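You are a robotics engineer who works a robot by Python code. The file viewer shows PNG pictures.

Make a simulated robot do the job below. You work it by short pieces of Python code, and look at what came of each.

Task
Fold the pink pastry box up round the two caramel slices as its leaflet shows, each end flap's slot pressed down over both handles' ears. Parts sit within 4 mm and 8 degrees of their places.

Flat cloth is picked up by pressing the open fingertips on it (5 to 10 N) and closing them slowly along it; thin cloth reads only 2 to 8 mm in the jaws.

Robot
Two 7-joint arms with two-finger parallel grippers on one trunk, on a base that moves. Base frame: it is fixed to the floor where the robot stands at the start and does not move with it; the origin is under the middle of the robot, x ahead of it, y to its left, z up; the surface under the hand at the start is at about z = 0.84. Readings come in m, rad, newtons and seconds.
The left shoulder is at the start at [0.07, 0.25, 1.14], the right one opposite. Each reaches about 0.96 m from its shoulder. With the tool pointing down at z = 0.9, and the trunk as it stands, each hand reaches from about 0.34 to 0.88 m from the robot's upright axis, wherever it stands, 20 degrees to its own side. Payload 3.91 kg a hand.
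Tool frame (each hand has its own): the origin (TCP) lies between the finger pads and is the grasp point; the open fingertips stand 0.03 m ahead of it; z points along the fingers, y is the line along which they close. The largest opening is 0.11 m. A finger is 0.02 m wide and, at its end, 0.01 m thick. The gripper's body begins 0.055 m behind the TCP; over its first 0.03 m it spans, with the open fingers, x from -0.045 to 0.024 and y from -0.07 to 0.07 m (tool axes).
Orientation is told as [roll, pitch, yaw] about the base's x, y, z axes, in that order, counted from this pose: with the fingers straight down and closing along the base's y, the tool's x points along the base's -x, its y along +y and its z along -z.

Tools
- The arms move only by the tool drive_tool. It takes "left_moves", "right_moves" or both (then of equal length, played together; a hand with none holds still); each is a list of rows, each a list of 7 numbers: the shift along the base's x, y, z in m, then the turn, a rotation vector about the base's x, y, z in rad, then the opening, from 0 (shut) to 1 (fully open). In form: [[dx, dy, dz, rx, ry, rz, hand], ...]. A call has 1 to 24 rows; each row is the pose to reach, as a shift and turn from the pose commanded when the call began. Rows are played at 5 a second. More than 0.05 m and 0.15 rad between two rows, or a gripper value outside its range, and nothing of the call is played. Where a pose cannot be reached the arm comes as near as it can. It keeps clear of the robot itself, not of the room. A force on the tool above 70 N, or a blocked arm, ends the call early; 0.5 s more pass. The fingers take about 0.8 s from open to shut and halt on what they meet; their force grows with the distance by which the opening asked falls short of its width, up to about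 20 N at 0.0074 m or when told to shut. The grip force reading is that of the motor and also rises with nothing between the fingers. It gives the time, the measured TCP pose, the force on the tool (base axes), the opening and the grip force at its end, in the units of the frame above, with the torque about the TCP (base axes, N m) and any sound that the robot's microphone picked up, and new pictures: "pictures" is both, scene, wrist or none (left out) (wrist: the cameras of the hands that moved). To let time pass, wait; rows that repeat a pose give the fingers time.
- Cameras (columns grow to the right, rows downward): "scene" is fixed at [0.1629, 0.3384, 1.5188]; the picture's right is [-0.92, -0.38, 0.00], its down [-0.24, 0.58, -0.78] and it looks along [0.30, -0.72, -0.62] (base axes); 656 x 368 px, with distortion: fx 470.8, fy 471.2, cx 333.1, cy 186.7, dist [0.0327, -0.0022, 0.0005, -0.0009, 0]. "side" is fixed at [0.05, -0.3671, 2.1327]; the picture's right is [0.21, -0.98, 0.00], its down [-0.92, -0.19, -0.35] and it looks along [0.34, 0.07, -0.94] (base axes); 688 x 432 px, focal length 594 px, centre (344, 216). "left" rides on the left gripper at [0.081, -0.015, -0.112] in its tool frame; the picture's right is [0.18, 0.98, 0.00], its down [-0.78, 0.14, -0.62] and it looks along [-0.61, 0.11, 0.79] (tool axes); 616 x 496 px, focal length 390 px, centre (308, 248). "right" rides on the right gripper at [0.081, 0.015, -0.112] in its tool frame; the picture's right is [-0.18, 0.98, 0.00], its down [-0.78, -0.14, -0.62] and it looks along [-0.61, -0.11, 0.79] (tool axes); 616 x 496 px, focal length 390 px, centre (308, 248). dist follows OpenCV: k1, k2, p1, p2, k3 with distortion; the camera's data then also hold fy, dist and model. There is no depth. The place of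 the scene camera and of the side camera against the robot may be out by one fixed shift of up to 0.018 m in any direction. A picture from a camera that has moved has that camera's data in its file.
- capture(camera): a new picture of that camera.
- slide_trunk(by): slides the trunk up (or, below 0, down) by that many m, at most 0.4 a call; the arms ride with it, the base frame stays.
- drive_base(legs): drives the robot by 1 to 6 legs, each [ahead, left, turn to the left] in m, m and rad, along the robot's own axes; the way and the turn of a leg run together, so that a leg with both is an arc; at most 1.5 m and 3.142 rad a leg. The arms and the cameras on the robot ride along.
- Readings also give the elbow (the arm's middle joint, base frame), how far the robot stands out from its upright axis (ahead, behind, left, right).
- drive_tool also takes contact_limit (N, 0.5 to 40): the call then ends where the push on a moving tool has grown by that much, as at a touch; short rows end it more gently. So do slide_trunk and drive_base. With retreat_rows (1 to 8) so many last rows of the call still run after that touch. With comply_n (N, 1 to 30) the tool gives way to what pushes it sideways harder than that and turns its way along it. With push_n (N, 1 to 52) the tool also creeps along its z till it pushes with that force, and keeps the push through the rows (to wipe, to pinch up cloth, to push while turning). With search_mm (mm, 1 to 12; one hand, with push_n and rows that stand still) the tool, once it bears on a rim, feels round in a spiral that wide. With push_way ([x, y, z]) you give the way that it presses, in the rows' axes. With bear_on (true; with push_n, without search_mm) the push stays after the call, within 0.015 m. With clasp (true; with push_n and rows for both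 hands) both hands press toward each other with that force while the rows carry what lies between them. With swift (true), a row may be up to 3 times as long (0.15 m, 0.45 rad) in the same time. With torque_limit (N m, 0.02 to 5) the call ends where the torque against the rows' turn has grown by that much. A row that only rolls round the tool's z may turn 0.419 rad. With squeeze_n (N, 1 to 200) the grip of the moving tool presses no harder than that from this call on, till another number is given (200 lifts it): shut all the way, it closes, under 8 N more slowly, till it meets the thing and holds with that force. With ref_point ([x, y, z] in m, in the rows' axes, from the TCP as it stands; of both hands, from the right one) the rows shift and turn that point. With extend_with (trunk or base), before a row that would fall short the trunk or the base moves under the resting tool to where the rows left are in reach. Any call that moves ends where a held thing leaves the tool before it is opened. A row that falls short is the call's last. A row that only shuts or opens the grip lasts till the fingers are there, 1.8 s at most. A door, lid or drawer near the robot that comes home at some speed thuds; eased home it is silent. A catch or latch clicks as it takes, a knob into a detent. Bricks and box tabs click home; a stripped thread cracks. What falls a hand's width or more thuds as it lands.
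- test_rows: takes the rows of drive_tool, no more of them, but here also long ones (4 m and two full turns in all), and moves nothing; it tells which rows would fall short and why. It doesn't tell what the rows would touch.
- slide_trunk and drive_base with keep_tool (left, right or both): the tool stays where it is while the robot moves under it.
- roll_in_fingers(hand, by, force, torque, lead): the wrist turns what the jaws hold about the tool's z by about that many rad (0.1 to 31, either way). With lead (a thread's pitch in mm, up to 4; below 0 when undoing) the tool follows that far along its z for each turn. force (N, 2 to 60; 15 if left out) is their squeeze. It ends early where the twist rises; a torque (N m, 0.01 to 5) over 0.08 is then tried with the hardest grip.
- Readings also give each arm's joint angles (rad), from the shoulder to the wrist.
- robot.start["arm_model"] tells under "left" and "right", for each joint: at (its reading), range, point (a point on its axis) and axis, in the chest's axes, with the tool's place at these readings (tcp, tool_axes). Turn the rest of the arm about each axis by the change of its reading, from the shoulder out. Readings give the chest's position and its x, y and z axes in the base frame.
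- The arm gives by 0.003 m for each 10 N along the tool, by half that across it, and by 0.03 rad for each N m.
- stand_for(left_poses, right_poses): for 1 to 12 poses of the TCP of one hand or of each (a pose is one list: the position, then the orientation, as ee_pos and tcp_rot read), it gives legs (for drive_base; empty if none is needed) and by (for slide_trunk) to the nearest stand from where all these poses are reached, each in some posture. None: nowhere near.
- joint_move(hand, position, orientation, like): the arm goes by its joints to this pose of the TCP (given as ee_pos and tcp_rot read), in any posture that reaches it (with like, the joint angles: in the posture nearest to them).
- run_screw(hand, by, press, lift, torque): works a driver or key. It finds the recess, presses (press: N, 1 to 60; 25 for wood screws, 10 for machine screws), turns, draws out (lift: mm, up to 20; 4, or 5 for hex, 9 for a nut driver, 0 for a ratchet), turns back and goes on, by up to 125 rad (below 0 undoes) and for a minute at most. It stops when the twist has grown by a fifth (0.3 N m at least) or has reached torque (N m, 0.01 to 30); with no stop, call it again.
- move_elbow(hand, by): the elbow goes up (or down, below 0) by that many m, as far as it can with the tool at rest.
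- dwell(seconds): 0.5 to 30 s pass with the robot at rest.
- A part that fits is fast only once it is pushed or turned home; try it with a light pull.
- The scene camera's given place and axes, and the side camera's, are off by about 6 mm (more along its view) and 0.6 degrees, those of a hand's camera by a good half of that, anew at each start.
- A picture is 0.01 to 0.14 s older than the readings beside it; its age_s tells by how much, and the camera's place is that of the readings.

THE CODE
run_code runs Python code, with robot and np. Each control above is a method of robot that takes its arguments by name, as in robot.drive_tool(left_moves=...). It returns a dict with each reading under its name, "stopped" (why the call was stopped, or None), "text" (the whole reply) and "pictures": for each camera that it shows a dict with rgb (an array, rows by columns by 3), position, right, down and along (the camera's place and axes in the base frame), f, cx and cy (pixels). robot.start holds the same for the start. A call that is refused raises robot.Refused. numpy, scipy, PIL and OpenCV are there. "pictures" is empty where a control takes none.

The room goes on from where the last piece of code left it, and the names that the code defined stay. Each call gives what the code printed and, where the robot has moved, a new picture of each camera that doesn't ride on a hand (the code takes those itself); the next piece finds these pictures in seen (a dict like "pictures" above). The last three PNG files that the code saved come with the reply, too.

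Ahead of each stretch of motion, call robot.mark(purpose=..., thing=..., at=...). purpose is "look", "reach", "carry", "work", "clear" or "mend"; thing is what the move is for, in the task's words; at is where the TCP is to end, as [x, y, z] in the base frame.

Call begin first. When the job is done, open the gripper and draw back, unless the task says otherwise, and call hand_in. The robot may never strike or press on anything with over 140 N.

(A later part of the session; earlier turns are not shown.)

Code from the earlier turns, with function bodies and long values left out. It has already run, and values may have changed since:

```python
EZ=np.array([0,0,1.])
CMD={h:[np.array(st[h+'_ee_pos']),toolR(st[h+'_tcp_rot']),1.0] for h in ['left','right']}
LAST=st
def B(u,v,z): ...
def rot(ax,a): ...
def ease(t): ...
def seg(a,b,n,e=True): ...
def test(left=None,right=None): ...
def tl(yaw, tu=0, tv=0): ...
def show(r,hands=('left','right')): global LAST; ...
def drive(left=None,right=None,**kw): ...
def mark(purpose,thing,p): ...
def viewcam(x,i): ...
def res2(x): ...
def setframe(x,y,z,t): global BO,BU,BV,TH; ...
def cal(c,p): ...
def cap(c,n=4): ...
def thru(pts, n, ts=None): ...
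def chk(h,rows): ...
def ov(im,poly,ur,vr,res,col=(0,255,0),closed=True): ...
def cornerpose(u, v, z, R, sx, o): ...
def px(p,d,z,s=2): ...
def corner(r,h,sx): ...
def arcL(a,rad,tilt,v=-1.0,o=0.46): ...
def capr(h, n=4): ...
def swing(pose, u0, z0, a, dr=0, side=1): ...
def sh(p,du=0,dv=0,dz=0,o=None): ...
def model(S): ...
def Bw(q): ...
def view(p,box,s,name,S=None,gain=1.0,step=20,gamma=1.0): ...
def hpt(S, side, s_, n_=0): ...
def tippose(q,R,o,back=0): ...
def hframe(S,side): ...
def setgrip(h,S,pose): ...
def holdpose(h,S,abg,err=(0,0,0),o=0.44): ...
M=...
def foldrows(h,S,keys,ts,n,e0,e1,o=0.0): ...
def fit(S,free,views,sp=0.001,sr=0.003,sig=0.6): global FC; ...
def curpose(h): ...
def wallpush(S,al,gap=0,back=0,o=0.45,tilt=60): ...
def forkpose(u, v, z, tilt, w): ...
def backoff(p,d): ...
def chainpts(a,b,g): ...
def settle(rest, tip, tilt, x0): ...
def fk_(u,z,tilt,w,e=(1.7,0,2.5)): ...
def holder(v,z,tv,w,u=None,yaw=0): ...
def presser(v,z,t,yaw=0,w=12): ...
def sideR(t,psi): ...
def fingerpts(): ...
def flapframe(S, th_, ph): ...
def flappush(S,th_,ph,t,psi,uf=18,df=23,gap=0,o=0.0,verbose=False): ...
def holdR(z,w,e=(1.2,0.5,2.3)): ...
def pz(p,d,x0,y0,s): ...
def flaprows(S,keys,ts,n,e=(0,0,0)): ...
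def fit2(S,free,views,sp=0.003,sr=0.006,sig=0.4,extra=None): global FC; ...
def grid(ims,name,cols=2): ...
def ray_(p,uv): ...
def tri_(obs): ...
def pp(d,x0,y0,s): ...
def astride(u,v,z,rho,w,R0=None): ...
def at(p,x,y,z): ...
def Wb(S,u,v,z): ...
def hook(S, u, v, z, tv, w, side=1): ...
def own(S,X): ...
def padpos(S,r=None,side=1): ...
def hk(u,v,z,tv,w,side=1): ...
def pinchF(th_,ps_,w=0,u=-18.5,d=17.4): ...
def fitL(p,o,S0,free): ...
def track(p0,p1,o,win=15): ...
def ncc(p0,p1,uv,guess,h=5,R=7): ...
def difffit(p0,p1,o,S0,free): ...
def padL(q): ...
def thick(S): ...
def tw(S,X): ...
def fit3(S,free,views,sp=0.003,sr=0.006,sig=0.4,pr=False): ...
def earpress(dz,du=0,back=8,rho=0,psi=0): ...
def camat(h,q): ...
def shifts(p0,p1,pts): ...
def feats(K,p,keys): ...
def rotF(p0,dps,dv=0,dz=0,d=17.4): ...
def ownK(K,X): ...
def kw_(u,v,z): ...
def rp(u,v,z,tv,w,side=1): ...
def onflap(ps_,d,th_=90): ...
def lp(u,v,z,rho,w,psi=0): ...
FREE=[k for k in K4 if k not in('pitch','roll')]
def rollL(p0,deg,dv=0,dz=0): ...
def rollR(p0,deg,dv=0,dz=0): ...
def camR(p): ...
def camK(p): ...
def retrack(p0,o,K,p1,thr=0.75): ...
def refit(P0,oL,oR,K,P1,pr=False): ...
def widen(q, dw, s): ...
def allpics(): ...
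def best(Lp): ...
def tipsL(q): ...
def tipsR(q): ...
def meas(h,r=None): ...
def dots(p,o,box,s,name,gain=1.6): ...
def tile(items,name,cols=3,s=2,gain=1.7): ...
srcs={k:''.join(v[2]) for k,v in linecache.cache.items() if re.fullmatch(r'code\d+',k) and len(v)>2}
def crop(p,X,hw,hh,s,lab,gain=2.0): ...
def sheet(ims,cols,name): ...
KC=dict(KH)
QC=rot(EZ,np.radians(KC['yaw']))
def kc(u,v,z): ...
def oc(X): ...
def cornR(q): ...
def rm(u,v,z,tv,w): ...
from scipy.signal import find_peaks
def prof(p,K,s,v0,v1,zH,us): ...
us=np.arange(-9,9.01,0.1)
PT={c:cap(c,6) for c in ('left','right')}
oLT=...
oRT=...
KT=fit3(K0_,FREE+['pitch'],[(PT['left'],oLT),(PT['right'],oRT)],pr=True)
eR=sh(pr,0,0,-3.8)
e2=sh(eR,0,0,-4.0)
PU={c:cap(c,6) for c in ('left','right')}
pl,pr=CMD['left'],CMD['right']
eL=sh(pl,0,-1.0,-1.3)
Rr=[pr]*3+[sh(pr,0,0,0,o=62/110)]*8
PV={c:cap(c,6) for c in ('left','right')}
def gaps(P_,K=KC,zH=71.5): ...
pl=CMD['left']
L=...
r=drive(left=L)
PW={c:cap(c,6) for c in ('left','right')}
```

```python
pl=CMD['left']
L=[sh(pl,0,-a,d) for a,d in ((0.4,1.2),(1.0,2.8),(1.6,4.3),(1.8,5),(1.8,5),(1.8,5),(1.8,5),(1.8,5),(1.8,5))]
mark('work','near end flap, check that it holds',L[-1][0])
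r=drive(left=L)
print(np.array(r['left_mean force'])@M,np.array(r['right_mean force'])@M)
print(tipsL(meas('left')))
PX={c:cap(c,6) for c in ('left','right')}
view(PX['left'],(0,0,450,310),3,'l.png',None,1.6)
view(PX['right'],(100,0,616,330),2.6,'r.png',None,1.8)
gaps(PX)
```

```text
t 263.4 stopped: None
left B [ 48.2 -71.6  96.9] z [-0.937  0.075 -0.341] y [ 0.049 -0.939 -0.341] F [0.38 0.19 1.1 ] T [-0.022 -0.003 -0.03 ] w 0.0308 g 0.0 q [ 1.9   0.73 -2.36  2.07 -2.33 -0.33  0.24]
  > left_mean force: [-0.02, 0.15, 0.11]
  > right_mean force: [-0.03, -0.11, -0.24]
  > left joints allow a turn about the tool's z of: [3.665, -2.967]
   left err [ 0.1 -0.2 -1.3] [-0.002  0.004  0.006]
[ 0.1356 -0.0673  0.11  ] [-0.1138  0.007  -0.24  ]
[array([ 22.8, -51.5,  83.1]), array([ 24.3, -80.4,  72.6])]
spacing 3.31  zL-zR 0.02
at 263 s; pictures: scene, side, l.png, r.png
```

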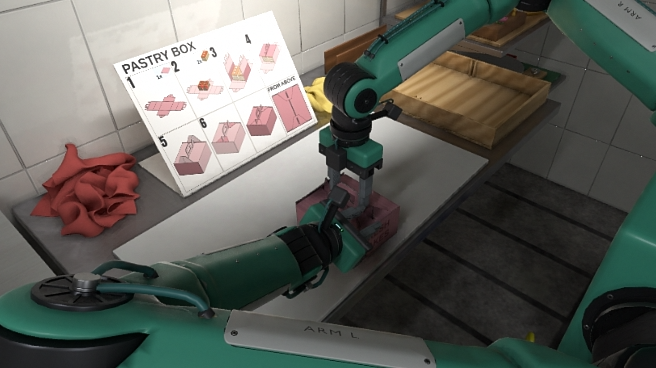

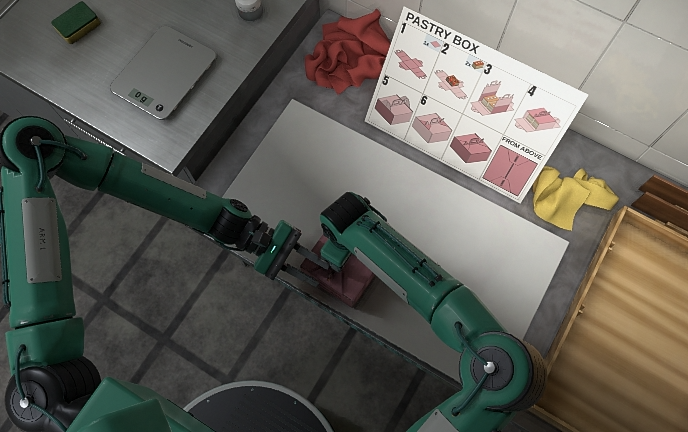

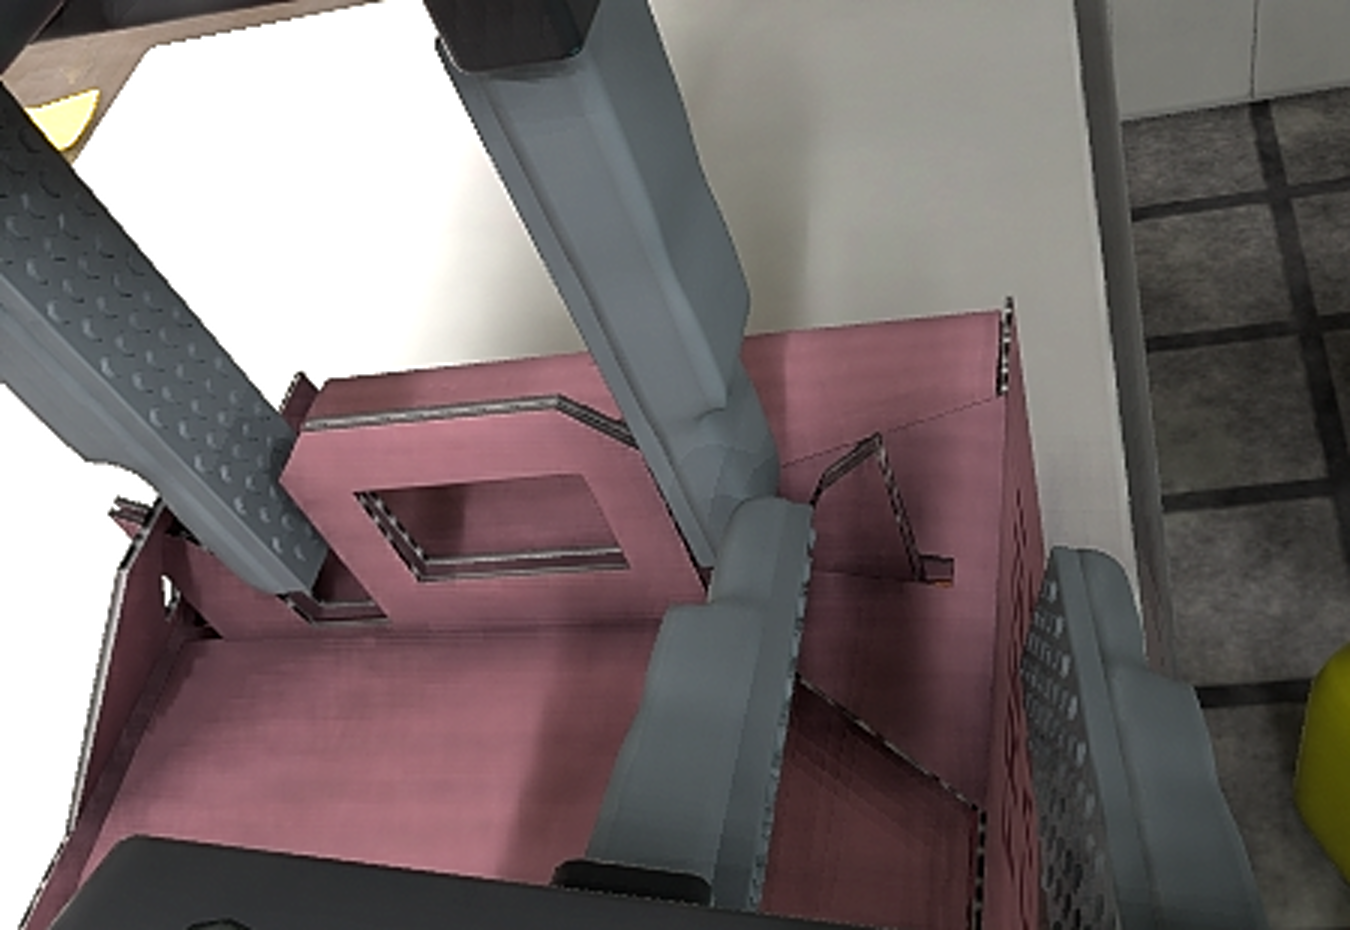

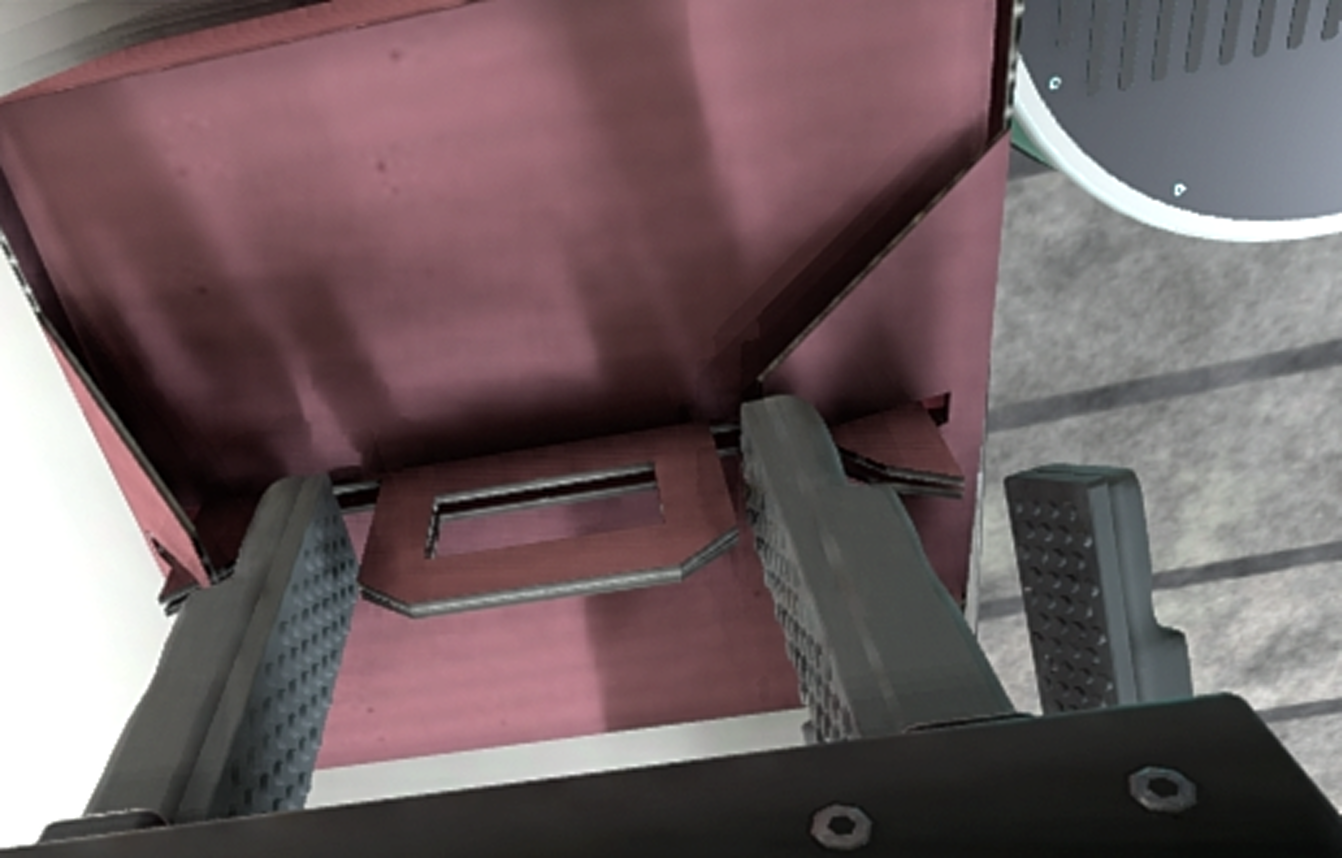

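```python
oLX=pp({('top',1,-1,1):(556,407),('ch',1,1,1):(279,479),('hole0',1,1,1):(416,581),('hole0',1,-1,1):(629,568),('hole1',1,1,1):(354,492),('hole1',1,-1,1):(583,472),('ear',1,1,1):(108,511),('ear',1,-1,1):(875,443),('hroot',1,1,1):(386,622),('s0',-1,-1,1):(953,558),('s0',1,-1,1):(951,586),('fb',-1,-1,1):(1003,395),('fb',1,-1,1):(978,809),('ew',-1,-1,0):(1009,297),('w',-1,-1,1):(1000,311),('w',-1,1,1):(327,379),('ew',-1,1,0):(301,373),('ft',1,1,1):(118,567)},0,0,3)
oRX=pp({('fb',-1,-1,1):(1008,131),('ft',-1,-1,1):(763,378),('s0',-1,-1,1):(950,392),('s0',1,-1,1):(947,422),('ear',-1,-1,1):(963,480),('hole0',-1,1,1):(432,499),('hole0',-1,-1,1):(656,463),('hole1',-1,1,1):(425,559),('top',-1,1,1):(412,605),('top',-1,-1,1):(680,568),('ear',-1,1,1):(161,598),('fb',-1,1,1):(36,315),('ft',-1,1,1):(190,533),('s0',-1,1,1):(152,539)},100,0,2.6)
K0_=dict(KT);K0_.update(eF=89,fF=128,fN=165,zL=72,zR=72,pitch=0)
KX=fit3(K0_,FREE,[(PX['left'],oLX),(PX['right'],oRX)],pr=True)
KW,_,_=refit(PX,oLX,oRX,KX,PW,False)
ml=meas('left');t_=ownK(KC,ml[0]+ml[1]@np.array([-0.01,-ml[2]*0.055,0.030]));print('finger',t_.round(1),'angle if touching',180-np.degrees(np.arctan2(t_[2]-73.45,t_[1]+73.2)))
for nm,X in (('PW',B(22.4,-49.4,78.0)),('PJ',B(22,-50.2,74.4)),('PK',B(23,-51.8,78.9)),('PN',B(23.6,-49.4,72.1))):
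    t_=ownK(KC,X);print(nm,180-np.degrees(np.arctan2(t_[2]-73.45,t_[1]+73.2)))
```

```text
rms 1.02 {'du': '3.0+-2.2', 'dv': '-4.6+-2.1', 'dz': '-1.4+-2.2', 'yaw': '-3.1+-0.2', 'uL': '2.4+-0.3', 'uR': '2.1+-0.3', 'zL': '71.9+-0.3', 'zR': '71.5+-0.5', 'gL': '94.8+-0.5', 'gR': '91.1+-0.6', 'eN': '89.2+-0.1', 'fN': '163.5+-0.6', 'eF': '88.8+-0.2', 'fF': '127.9+-0.3'} [ 0.  -0.4  0.1  0.9  0.1 -0.  -0.   0.4 -0.1 -1.6  0.6  0. ]
[(('ch', 1, 1, 1), [0.6, 1.1]), (('hole0', 1, -1, 1), [1.0, -0.1]), (('hole1', 1, 1, 1), [-2.4, -2.2]), (('hole1', 1, -1, 1), [-1.1, -1.7]), (('ear', 1, -1, 1), [-0.4, 2.6]), (('hroot', 1, 1, 1), [2.2, 0.6]), (('fb', 1, -1, 1), [1.9, -0.3]), (('w', -1, -1, 1), [-0.2, 1.2]), (('ew', -1, 1, 0), [-0.3, -1.7]), (('ft', -1, -1, 1), [-0.3, 1.0]), (('hole0', -1, 1, 1), [1.0, -0.8]), (('hole1', -1, 1, 1), [-0.6, 2.2]), (('top', -1, 1, 1), [-1.2, 0.6]), (('top', -1, -1, 1), [1.0, -0.7]), (('ear', -1, 1, 1), [0.2, 0.9]), (('s0', -1, 1, 1), [-1.0, -3.4])]
16 18 14 14
rms 1.54 {'du': '3.1+-2.2', 'dv': '-5.2+-2.2', 'dz': '-1.3+-2.2', 'yaw': '-3.0+-0.2', 'uL': '2.1+-0.4', 'uR': '2.0+-0.3', 'zL': '71.3+-0.3', 'zR': '70.8+-0.5', 'gL': '94.1+-0.6', 'gR': '90.9+-0.6', 'eN': '89.4+-0.1', 'fN': '169.1+-0.6', 'eF': '88.4+-0.2', 'fF': '129.4+-0.3'} [ 0.1 -0.5  0.1  1.2  0.3 -0.1 -0.1  0.5 -0.1 -1.3  0.7  0.2]
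finger [ 17.  -48.1  85.1] angle if touching 155.10161708283155
PW 166.55662402118622
PJ 173.73513671374914
PK 163.36216006109913
PN 178.7328730760645
at 263 s; pictures: none, as the robot has not moved
```

```python
def Kq(K): return rot(EZ,np.radians(K['yaw']))@M
def kp(K,u,v,z): return B(K['du'],K['dv'],K['dz']-0.75)+Kq(K)@np.array([u,v,z])/1000
def sidepose(K,end,side,u,o,z,ang,w,pad=0,xo=0,tilt=20):
    # hand comes from u=side; pads lie in the plane of the crease axis and of direction ang (deg from flat outward); ref = tip of pad (+1 outer,-1 inner,0 mid), xo mm along tool x
    a,t=np.radians([ang,tilt]);Q=Kq(K)
    e=Q@np.array([0,end*np.cos(a),np.sin(a)]);n=Q@np.array([0,end*np.sin(a),-np.cos(a)]);uu=Q[:,0]*side
    zz=-np.cos(t)*uu-np.sin(t)*e;x=-np.sin(t)*uu+np.cos(t)*e;y=np.cross(zz,x);R=np.c_[x,y,zz]
    return [kp(K,side*u,end*o,z)-zz*0.030-x*xo/1000-n*pad*w/2000,R,w/110]
def wallpt(th,e,n=0):
    a=np.radians(th);return 72+e*np.cos(a)+n*np.sin(a),e*np.sin(a)-n*np.cos(a)
def flappt(th,ab,d,n=0):
    c=wallpt(th,72.7);a=np.radians(ab);return c[0]+d*np.cos(a)+n*np.sin(a),c[1]+d*np.sin(a)-n*np.cos(a)
KC.update(du=3.2,dv=-4.0,dz=-1.2,yaw=-3.1)
def crease(K,end,side,th,below,w,u=6,gap=1): return sidepose(K,end,side,u,*wallpt(th,72.7-below,0.75+gap),th,w,1,-10)
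def pinchS(K,end,side,th,ab,w,u=11,d=25,back=0): return backoff(sidepose(K,end,side,u,*flappt(th,ab,d),ab,w),back)
print('left near crease',test([crease(KC,-1,1,50,-45,24,20),crease(KC,-1,1,50,22,4)]))
print('left near pinch',test([sidepose(KC,-1,1,60,110,100,100,14),pinchS(KC,-1,1,50,147,14,back=40),pinchS(KC,-1,1,50,147,2),pinchS(KC,-1,1,78,143,2),pinchS(KC,-1,1,89,152,2),pinchS(KC,-1,1,89,152,2,back=40)]))
up=[kp(KC,-20,30,190),QC@tl(90,-20),0.3]
print('right far crease',test(None,[up,crease(KC,1,-1,50,-45,24,20),crease(KC,1,-1,50,22,4)]))
print('right far pinch',test(None,[up,sidepose(KC,1,-1,60,110,100,100,14),pinchS(KC,1,-1,50,147,14,back=40),pinchS(KC,1,-1,50,147,2),pinchS(KC,1,-1,78,143,2),pinchS(KC,1,-1,89,152,2),pinchS(KC,1,-1,89,152,2,back=40)]))
print(srcs['code38']);print(srcs['code37'])
```

```text
left near crease every row is in reach
left near pinch every row is in reach
right far crease right hand would fall short: row 2, 3 (row 2: joint 7 at its end (1 is at the shoulder); short by 0.028 m and 0.506 rad; another posture of the arm reaches the last pose; with extend_with the robot looks for a place from which the rows are in reach)
right far pinch every row is in reach
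at 263 s; pictures: scene, side
```

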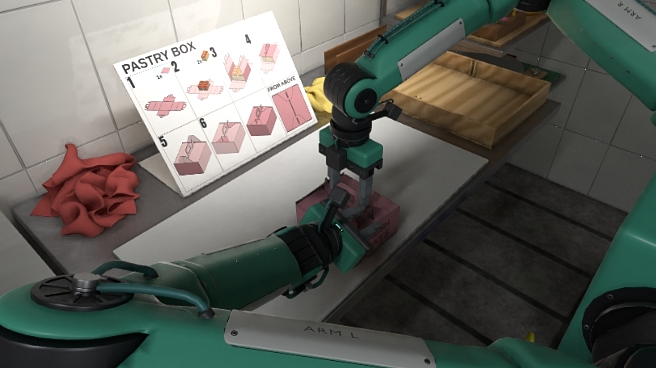

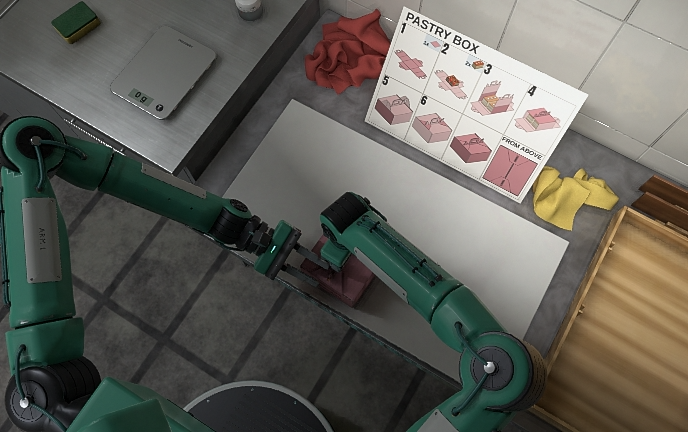

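```python
import inspect
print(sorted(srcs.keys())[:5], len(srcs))
import re
names=['drive','test','chk','seg','thru','sh','backoff','mark','show','meas','cap','view','pp','toB','ownK','oc','kp','tl','rm','rollL','rollR','widen','tipsL','tipsR','cornR','sidepose','wallpt','flappt','crease','pinchS','hpt','tippose','setgrip','foldrows','forkpose','wallpush','fit3','refit','gaps','model','fit']
def findsrc(n):
    best=None
    for k in sorted(srcs.keys(), key=lambda s:int(re.sub(r'\D','',s) or 0)):
        s=srcs[k]
        m=list(re.finditer(r'^def '+n+r'\(',s,flags=re.M))
        if m:
            st=m[-1].start()
            lines=s[st:].split('\n')
            out=[lines[0]]
            for l in lines[1:]:
                if l.startswith((' ','\t')) or l=='':
                    out.append(l)
                else: break
            best=(k,'\n'.join(out))
        else:
            m=list(re.finditer(r'^'+n+r'\s*=\s*lambda.*$',s,flags=re.M))
            if m: best=(k,m[-1].group(0))
    return best
for n in names:
    b=findsrc(n)
    print('#',n, b[0] if b else None)
    if b: print(b[1])
```

```text
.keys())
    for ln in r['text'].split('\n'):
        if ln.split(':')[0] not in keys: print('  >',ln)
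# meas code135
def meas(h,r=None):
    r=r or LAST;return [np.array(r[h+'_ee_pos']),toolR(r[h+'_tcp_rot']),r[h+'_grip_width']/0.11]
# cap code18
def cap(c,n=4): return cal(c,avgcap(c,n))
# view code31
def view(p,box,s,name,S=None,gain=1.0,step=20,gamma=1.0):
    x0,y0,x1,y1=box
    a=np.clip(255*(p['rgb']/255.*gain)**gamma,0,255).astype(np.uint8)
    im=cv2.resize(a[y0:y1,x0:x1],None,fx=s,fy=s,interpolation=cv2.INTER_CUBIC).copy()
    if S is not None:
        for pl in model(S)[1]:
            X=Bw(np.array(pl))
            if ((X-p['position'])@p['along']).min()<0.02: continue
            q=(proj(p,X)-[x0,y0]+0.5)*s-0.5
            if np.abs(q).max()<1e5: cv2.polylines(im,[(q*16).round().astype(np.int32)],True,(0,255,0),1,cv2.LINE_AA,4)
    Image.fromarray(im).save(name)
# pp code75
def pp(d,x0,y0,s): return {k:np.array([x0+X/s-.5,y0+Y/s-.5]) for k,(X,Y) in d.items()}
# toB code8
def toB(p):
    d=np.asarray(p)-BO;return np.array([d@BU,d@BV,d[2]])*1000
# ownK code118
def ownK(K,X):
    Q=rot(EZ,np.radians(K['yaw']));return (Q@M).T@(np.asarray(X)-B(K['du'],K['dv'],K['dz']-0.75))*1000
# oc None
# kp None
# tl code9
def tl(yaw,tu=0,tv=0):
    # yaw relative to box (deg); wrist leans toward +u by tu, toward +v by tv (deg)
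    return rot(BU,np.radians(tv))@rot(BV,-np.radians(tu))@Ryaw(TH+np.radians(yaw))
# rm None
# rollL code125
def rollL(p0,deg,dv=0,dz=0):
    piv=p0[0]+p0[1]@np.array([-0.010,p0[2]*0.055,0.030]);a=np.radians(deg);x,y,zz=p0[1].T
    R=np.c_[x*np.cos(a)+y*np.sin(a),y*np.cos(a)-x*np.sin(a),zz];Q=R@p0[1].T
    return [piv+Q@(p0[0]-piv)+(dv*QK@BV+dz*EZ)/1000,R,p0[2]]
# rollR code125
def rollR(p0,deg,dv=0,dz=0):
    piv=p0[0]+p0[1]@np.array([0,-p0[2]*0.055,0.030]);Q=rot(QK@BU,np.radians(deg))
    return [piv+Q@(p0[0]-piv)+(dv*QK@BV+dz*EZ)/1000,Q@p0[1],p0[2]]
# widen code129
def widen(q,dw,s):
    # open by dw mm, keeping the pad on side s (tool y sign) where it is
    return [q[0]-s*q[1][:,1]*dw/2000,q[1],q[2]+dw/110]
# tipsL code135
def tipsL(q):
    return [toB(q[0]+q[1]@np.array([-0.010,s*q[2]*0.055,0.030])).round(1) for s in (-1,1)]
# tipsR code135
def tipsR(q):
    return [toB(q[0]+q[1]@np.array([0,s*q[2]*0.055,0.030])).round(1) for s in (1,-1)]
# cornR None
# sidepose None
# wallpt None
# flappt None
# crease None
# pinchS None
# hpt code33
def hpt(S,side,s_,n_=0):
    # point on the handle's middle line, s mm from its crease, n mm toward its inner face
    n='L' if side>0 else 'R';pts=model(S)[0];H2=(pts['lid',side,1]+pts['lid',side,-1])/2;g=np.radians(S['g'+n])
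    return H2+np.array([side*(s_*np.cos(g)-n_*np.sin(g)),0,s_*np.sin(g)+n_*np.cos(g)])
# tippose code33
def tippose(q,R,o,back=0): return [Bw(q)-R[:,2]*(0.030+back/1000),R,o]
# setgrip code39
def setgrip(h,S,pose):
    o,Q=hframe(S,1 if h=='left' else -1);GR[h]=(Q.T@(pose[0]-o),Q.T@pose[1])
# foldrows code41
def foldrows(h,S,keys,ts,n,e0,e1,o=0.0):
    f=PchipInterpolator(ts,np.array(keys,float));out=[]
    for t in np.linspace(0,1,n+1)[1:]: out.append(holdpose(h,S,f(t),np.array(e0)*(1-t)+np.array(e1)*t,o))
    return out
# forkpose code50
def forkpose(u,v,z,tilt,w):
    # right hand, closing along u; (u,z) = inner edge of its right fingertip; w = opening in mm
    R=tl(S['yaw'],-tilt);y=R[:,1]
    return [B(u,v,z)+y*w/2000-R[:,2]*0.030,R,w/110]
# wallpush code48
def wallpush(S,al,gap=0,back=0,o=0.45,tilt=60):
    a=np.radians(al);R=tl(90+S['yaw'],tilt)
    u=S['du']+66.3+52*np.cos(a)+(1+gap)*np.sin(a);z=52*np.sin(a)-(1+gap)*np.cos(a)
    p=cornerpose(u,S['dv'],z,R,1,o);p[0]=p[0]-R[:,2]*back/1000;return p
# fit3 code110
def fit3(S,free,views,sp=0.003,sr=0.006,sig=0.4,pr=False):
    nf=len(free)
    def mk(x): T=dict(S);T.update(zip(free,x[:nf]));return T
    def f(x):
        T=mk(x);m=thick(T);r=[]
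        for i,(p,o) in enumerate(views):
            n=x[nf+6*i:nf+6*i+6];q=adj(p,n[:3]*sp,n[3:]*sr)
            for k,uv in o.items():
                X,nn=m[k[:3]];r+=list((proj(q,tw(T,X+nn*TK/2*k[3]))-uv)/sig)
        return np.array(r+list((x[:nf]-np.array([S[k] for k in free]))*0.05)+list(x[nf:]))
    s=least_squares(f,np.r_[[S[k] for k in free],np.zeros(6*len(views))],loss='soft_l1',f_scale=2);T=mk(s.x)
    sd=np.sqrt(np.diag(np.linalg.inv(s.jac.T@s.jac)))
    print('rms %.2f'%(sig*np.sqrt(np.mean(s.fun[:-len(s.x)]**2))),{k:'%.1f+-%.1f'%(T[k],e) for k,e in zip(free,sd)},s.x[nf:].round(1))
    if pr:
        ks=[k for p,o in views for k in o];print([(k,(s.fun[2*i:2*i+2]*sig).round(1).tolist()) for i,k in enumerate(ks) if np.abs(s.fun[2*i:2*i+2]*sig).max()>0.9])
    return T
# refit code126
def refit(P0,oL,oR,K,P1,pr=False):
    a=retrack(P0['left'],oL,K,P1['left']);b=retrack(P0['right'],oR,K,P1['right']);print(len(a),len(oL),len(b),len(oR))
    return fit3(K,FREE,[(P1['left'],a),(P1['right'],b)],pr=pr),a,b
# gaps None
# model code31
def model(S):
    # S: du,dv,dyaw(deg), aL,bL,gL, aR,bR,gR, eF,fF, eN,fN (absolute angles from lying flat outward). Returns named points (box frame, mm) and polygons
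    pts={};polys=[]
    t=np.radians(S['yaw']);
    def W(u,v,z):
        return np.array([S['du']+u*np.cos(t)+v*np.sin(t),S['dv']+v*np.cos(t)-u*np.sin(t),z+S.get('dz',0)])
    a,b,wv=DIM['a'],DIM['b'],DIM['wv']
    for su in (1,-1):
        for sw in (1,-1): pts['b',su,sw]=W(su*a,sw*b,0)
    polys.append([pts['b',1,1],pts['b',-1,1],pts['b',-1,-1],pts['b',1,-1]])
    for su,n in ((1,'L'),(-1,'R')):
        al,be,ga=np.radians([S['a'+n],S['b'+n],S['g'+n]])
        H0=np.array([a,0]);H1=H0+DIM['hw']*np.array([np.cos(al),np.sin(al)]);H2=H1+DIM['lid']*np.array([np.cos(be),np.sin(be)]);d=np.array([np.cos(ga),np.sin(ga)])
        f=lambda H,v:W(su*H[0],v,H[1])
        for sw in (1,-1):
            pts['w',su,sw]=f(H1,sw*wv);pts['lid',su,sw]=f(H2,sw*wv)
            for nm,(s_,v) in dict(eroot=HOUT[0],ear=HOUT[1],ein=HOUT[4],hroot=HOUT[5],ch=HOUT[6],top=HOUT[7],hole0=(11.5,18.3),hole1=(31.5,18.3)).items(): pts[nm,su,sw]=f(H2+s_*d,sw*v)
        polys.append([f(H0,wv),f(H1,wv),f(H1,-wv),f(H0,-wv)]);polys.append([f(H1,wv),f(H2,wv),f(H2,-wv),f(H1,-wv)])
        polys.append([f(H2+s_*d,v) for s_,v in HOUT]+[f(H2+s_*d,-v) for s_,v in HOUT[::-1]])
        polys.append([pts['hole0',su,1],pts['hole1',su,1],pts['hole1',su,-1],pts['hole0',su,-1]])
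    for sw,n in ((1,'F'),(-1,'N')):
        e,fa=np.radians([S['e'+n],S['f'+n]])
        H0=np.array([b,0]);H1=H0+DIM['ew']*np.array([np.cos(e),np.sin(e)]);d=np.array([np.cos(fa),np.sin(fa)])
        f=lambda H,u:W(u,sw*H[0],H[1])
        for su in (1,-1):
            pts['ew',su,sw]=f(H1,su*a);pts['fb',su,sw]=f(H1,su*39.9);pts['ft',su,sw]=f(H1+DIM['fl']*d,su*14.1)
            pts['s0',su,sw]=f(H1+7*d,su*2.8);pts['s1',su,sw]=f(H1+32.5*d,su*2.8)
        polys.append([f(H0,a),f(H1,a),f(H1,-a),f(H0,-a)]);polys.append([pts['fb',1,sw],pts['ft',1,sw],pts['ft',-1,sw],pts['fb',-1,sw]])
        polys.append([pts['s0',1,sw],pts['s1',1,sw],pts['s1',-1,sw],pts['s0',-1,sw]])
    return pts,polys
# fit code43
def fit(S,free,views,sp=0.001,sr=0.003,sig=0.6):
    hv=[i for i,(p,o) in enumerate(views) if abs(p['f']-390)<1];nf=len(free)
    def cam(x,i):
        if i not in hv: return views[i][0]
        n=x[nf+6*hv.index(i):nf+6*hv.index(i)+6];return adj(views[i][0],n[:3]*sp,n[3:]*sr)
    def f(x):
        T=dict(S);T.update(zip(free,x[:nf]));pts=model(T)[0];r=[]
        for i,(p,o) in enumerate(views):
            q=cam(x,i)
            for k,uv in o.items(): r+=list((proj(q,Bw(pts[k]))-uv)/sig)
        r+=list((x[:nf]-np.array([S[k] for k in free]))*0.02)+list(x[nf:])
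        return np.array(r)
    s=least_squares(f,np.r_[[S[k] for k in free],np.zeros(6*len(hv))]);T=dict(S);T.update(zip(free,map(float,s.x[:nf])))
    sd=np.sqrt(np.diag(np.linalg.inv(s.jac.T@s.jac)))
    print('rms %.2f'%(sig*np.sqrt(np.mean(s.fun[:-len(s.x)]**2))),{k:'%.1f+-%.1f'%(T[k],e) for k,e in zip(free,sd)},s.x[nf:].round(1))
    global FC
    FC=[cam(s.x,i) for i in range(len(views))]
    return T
at 263 s; pictures: none, as the robot has not moved
```

```python
for n in ['drive','test','chk','seg','thru','sh','backoff','mark','show','holdpose','hframe','cornerpose','thick','retrack']:
    b=findsrc(n)
    print('#',n, b[0] if b else None)
    if b: print(b[1])
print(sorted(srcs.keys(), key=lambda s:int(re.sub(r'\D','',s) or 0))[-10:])
```

```text
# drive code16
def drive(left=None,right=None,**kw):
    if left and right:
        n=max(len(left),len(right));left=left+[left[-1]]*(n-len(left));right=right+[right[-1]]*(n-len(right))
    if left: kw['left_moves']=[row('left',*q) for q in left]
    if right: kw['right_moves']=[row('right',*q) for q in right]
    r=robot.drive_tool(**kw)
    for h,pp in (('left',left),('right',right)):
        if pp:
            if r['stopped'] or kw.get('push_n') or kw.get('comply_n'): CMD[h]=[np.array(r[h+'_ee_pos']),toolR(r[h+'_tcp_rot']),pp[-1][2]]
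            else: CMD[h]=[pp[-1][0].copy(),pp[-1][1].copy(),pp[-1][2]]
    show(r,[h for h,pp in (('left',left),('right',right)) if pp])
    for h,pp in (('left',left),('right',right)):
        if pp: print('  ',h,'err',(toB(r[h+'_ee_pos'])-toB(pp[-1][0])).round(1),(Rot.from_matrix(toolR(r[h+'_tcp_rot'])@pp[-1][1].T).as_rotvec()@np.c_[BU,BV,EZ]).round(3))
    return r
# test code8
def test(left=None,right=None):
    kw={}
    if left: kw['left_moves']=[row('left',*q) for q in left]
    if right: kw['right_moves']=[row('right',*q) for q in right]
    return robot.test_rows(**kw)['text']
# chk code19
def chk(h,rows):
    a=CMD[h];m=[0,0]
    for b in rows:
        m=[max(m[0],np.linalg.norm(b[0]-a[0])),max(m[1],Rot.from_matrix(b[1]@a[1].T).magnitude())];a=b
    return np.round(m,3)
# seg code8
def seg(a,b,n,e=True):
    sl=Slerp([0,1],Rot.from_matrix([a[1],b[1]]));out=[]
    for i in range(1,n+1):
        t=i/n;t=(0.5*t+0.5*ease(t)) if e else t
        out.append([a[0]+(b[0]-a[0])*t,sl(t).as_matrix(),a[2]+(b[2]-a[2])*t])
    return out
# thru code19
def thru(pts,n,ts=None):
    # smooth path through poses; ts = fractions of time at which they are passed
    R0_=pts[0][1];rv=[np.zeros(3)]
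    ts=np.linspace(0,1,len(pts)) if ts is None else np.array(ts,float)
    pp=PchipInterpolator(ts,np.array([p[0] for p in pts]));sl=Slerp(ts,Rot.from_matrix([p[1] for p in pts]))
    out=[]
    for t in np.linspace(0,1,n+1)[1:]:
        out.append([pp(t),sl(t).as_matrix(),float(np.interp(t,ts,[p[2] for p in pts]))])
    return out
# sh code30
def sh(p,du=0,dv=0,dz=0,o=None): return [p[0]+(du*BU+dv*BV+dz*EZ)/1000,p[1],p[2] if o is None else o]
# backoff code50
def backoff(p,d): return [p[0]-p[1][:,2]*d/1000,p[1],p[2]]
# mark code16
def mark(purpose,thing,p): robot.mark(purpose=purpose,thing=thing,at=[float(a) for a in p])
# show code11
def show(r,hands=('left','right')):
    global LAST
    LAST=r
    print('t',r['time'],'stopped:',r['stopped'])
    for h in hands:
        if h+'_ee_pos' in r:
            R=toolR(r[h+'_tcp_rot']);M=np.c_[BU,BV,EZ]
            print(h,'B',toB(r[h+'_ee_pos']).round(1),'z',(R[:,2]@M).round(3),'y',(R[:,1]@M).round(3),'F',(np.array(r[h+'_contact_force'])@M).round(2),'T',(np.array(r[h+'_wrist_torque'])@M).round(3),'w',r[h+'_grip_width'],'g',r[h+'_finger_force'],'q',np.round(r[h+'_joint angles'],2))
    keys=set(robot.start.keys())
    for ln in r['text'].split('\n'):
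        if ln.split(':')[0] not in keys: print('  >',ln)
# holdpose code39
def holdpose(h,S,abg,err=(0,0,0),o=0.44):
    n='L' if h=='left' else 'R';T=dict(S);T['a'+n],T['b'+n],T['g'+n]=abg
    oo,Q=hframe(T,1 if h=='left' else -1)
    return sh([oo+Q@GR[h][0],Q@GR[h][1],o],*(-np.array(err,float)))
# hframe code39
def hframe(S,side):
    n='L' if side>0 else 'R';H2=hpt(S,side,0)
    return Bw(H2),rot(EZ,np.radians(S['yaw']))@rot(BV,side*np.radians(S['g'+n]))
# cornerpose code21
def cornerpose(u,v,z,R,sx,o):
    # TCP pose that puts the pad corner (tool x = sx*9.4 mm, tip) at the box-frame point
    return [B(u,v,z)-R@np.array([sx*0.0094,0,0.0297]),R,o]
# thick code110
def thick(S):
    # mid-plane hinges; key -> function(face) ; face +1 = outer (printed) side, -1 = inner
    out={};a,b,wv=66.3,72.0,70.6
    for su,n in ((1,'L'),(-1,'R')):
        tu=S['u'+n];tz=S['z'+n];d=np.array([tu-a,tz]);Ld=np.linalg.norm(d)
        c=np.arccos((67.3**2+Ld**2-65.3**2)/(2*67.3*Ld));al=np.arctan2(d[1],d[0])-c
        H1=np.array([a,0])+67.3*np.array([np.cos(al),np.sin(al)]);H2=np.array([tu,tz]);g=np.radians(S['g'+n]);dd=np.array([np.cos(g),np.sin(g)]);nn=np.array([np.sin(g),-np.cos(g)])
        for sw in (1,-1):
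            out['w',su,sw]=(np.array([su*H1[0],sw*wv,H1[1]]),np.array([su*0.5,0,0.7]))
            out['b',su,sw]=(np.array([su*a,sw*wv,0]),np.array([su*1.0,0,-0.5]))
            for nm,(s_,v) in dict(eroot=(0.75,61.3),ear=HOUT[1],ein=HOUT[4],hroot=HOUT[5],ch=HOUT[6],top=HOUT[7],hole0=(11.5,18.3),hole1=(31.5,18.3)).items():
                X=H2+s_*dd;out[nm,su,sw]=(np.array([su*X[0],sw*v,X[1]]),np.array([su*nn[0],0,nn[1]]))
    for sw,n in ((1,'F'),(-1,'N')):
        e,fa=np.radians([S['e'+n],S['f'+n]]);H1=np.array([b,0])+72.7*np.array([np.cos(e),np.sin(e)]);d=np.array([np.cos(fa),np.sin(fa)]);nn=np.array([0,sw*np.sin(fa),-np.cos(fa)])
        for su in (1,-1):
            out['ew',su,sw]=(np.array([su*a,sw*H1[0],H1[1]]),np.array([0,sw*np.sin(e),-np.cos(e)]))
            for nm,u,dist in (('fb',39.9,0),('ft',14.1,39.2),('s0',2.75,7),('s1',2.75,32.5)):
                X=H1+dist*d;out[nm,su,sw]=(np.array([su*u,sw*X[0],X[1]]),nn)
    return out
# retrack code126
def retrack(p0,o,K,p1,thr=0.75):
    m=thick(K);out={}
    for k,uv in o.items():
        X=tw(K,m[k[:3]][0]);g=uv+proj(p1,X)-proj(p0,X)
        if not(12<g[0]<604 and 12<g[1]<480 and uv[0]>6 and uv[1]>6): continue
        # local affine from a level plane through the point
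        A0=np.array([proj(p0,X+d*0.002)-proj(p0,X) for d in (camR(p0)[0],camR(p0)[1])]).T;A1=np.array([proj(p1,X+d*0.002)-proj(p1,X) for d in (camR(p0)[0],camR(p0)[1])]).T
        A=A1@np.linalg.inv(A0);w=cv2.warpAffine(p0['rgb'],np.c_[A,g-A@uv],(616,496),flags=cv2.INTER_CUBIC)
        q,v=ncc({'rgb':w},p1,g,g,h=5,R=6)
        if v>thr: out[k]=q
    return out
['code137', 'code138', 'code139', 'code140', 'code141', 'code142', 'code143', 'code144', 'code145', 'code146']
at 263 s; pictures: none, as the robot has not moved
```

```python
import linecache
P={c:cap(c,4) for c in ('left','right','scene','side')}
view(P['left'],(0,0,616,496),2,'l.png',None,1.6)
view(P['right'],(0,0,616,496),2,'r.png',None,1.8)
view(P['scene'],(0,0,656,368),2,'s.png',None,1.2)
print(CMD)
```

```text
{'left': [array([ 0.3479, -0.219 ,  0.9513]), array([[-0.4284, -0.8719, -0.2372],
       [-0.2142,  0.353 , -0.9108],
       [ 0.8778, -0.3394, -0.338 ]]), np.float64(0.2772727272727273)], 'right': [array([ 0.395 , -0.2846,  0.97  ]), array([[-0.3745, -0.9272,  0.    ],
       [-0.9272,  0.3745,  0.    ],
       [-0.    ,  0.    , -1.    ]]), 0.5636363636363636]}
at 263 s; pictures: l.png, r.png, s.png
```

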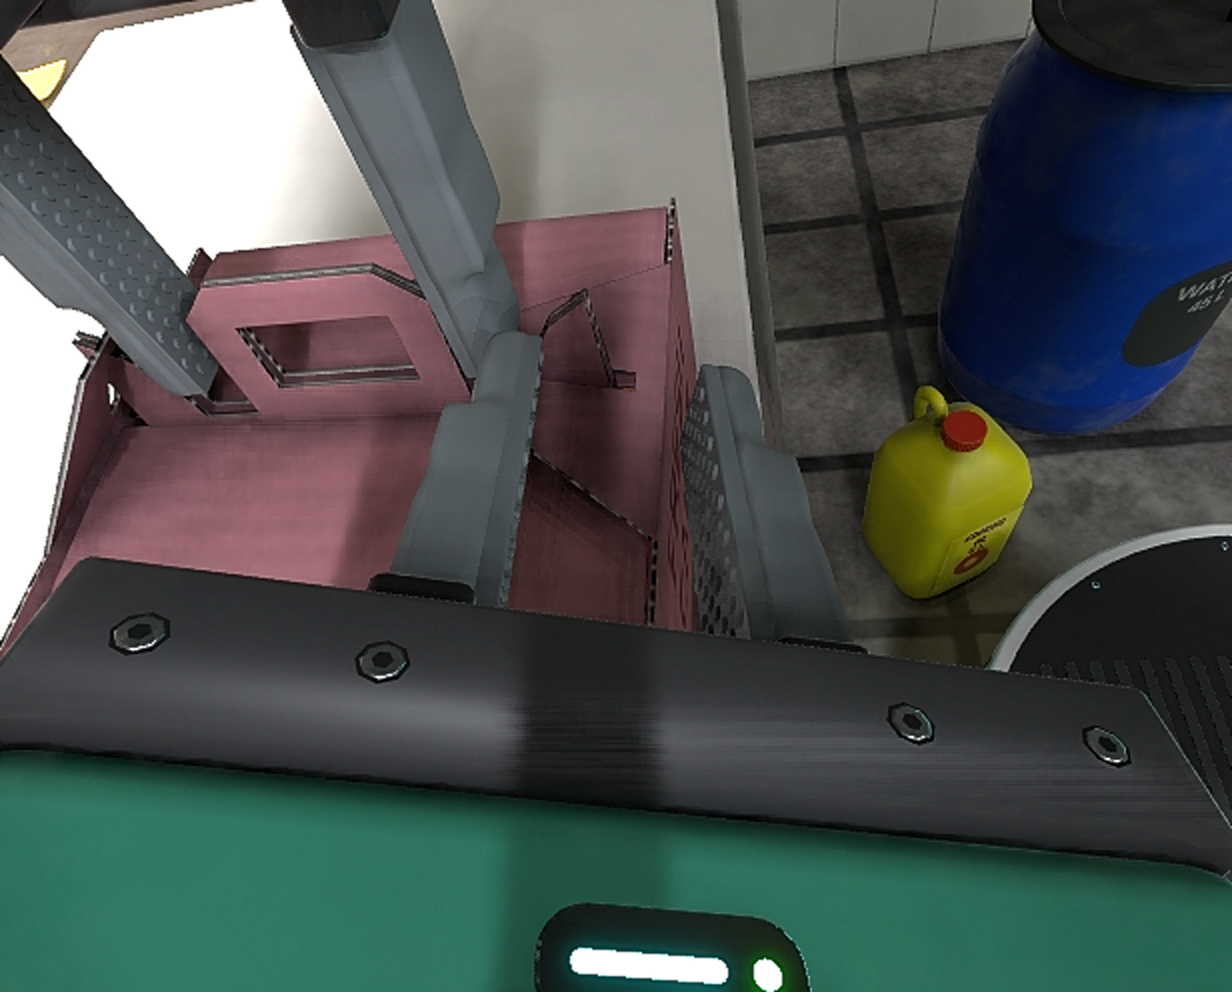

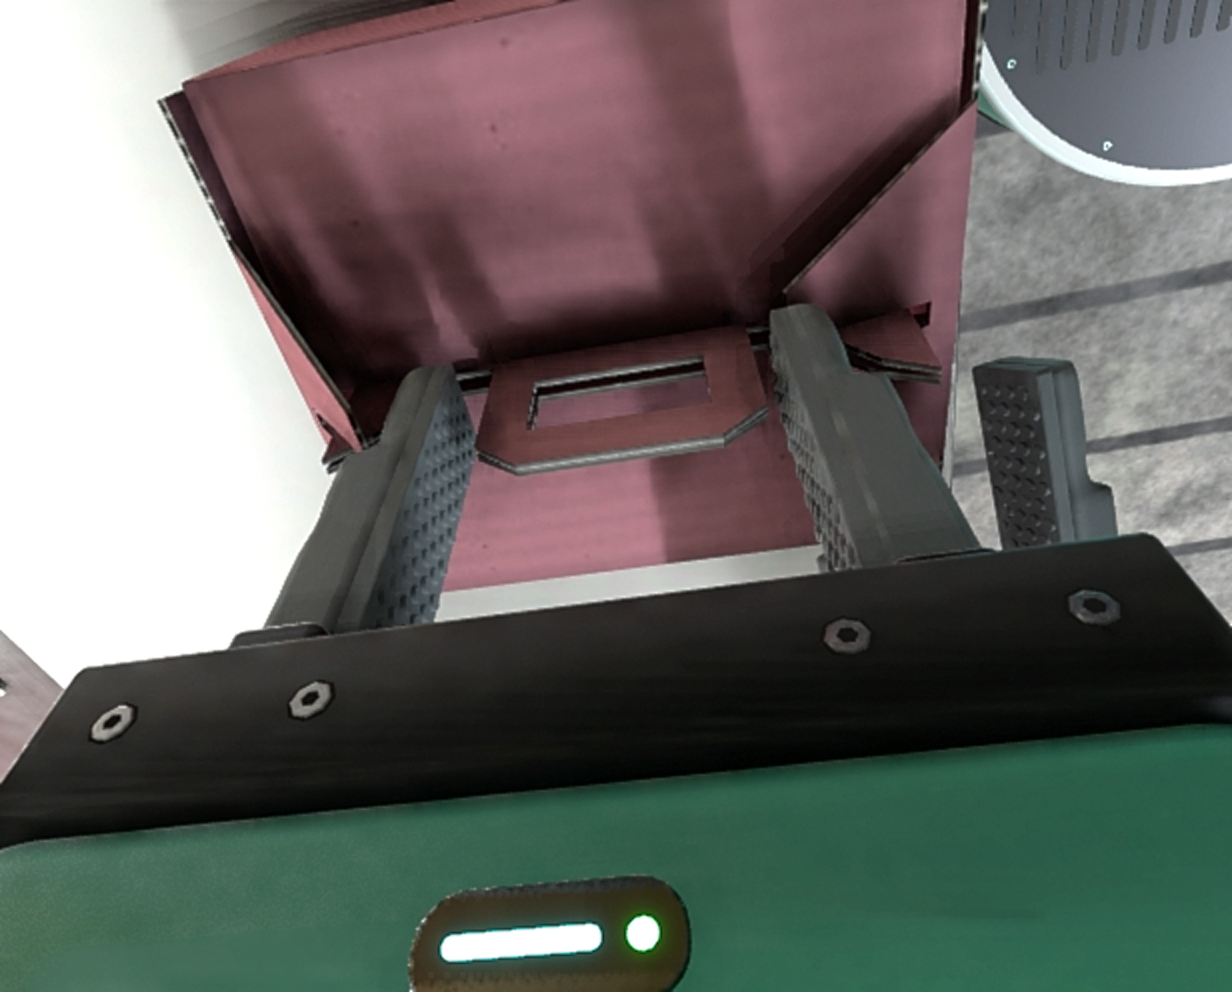

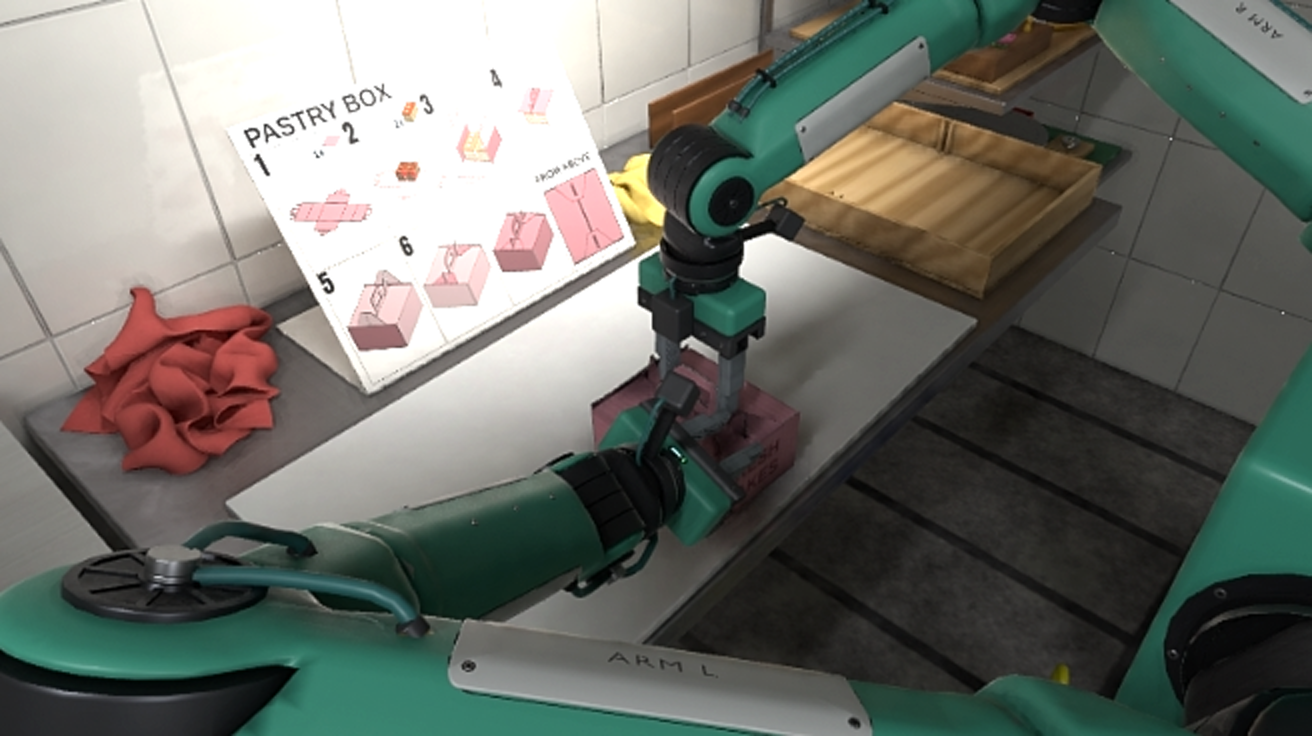

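```python
print(list(robot.start.keys()))
print(LAST['text'])
p=cap('scene',12)
view(p,(150,75,325,200),7,'s.png',None,1.0,gamma=2.2)
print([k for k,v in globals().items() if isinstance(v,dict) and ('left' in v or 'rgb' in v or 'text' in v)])
```

```text
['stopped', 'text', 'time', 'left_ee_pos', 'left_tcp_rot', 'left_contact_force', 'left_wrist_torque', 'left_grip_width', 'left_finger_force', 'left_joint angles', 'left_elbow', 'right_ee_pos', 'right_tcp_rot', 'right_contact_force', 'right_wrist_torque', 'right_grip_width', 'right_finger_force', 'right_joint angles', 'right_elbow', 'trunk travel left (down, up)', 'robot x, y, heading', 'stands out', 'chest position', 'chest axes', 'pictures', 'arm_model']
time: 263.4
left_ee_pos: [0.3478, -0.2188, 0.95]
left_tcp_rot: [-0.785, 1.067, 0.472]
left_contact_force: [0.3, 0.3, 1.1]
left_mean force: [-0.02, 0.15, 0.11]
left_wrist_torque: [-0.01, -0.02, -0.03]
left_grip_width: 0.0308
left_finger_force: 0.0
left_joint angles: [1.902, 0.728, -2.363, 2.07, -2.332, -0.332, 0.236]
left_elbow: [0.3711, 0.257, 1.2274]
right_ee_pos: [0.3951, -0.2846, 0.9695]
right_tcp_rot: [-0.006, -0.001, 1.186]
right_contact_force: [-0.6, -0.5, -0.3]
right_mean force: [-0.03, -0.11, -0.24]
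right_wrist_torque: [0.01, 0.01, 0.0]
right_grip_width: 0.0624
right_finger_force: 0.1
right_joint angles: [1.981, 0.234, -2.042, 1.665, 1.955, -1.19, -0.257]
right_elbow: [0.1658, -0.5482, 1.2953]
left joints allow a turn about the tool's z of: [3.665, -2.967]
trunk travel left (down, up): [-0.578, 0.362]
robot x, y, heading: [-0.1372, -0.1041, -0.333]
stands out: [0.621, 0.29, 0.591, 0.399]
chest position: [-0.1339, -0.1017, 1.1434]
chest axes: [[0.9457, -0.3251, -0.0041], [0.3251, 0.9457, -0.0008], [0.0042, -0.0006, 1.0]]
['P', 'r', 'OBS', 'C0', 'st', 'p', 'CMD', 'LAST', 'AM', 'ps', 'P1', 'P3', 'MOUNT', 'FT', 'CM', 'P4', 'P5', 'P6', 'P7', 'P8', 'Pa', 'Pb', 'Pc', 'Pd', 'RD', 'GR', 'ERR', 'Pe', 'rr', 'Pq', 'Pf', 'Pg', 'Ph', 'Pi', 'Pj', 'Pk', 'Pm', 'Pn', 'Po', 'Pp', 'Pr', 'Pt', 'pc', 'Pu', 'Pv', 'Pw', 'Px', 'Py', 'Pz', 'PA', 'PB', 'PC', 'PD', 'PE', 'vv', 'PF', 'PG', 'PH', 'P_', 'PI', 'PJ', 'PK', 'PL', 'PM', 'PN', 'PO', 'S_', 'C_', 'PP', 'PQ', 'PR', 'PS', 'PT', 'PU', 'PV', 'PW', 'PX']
at 263 s; pictures: s.png
```

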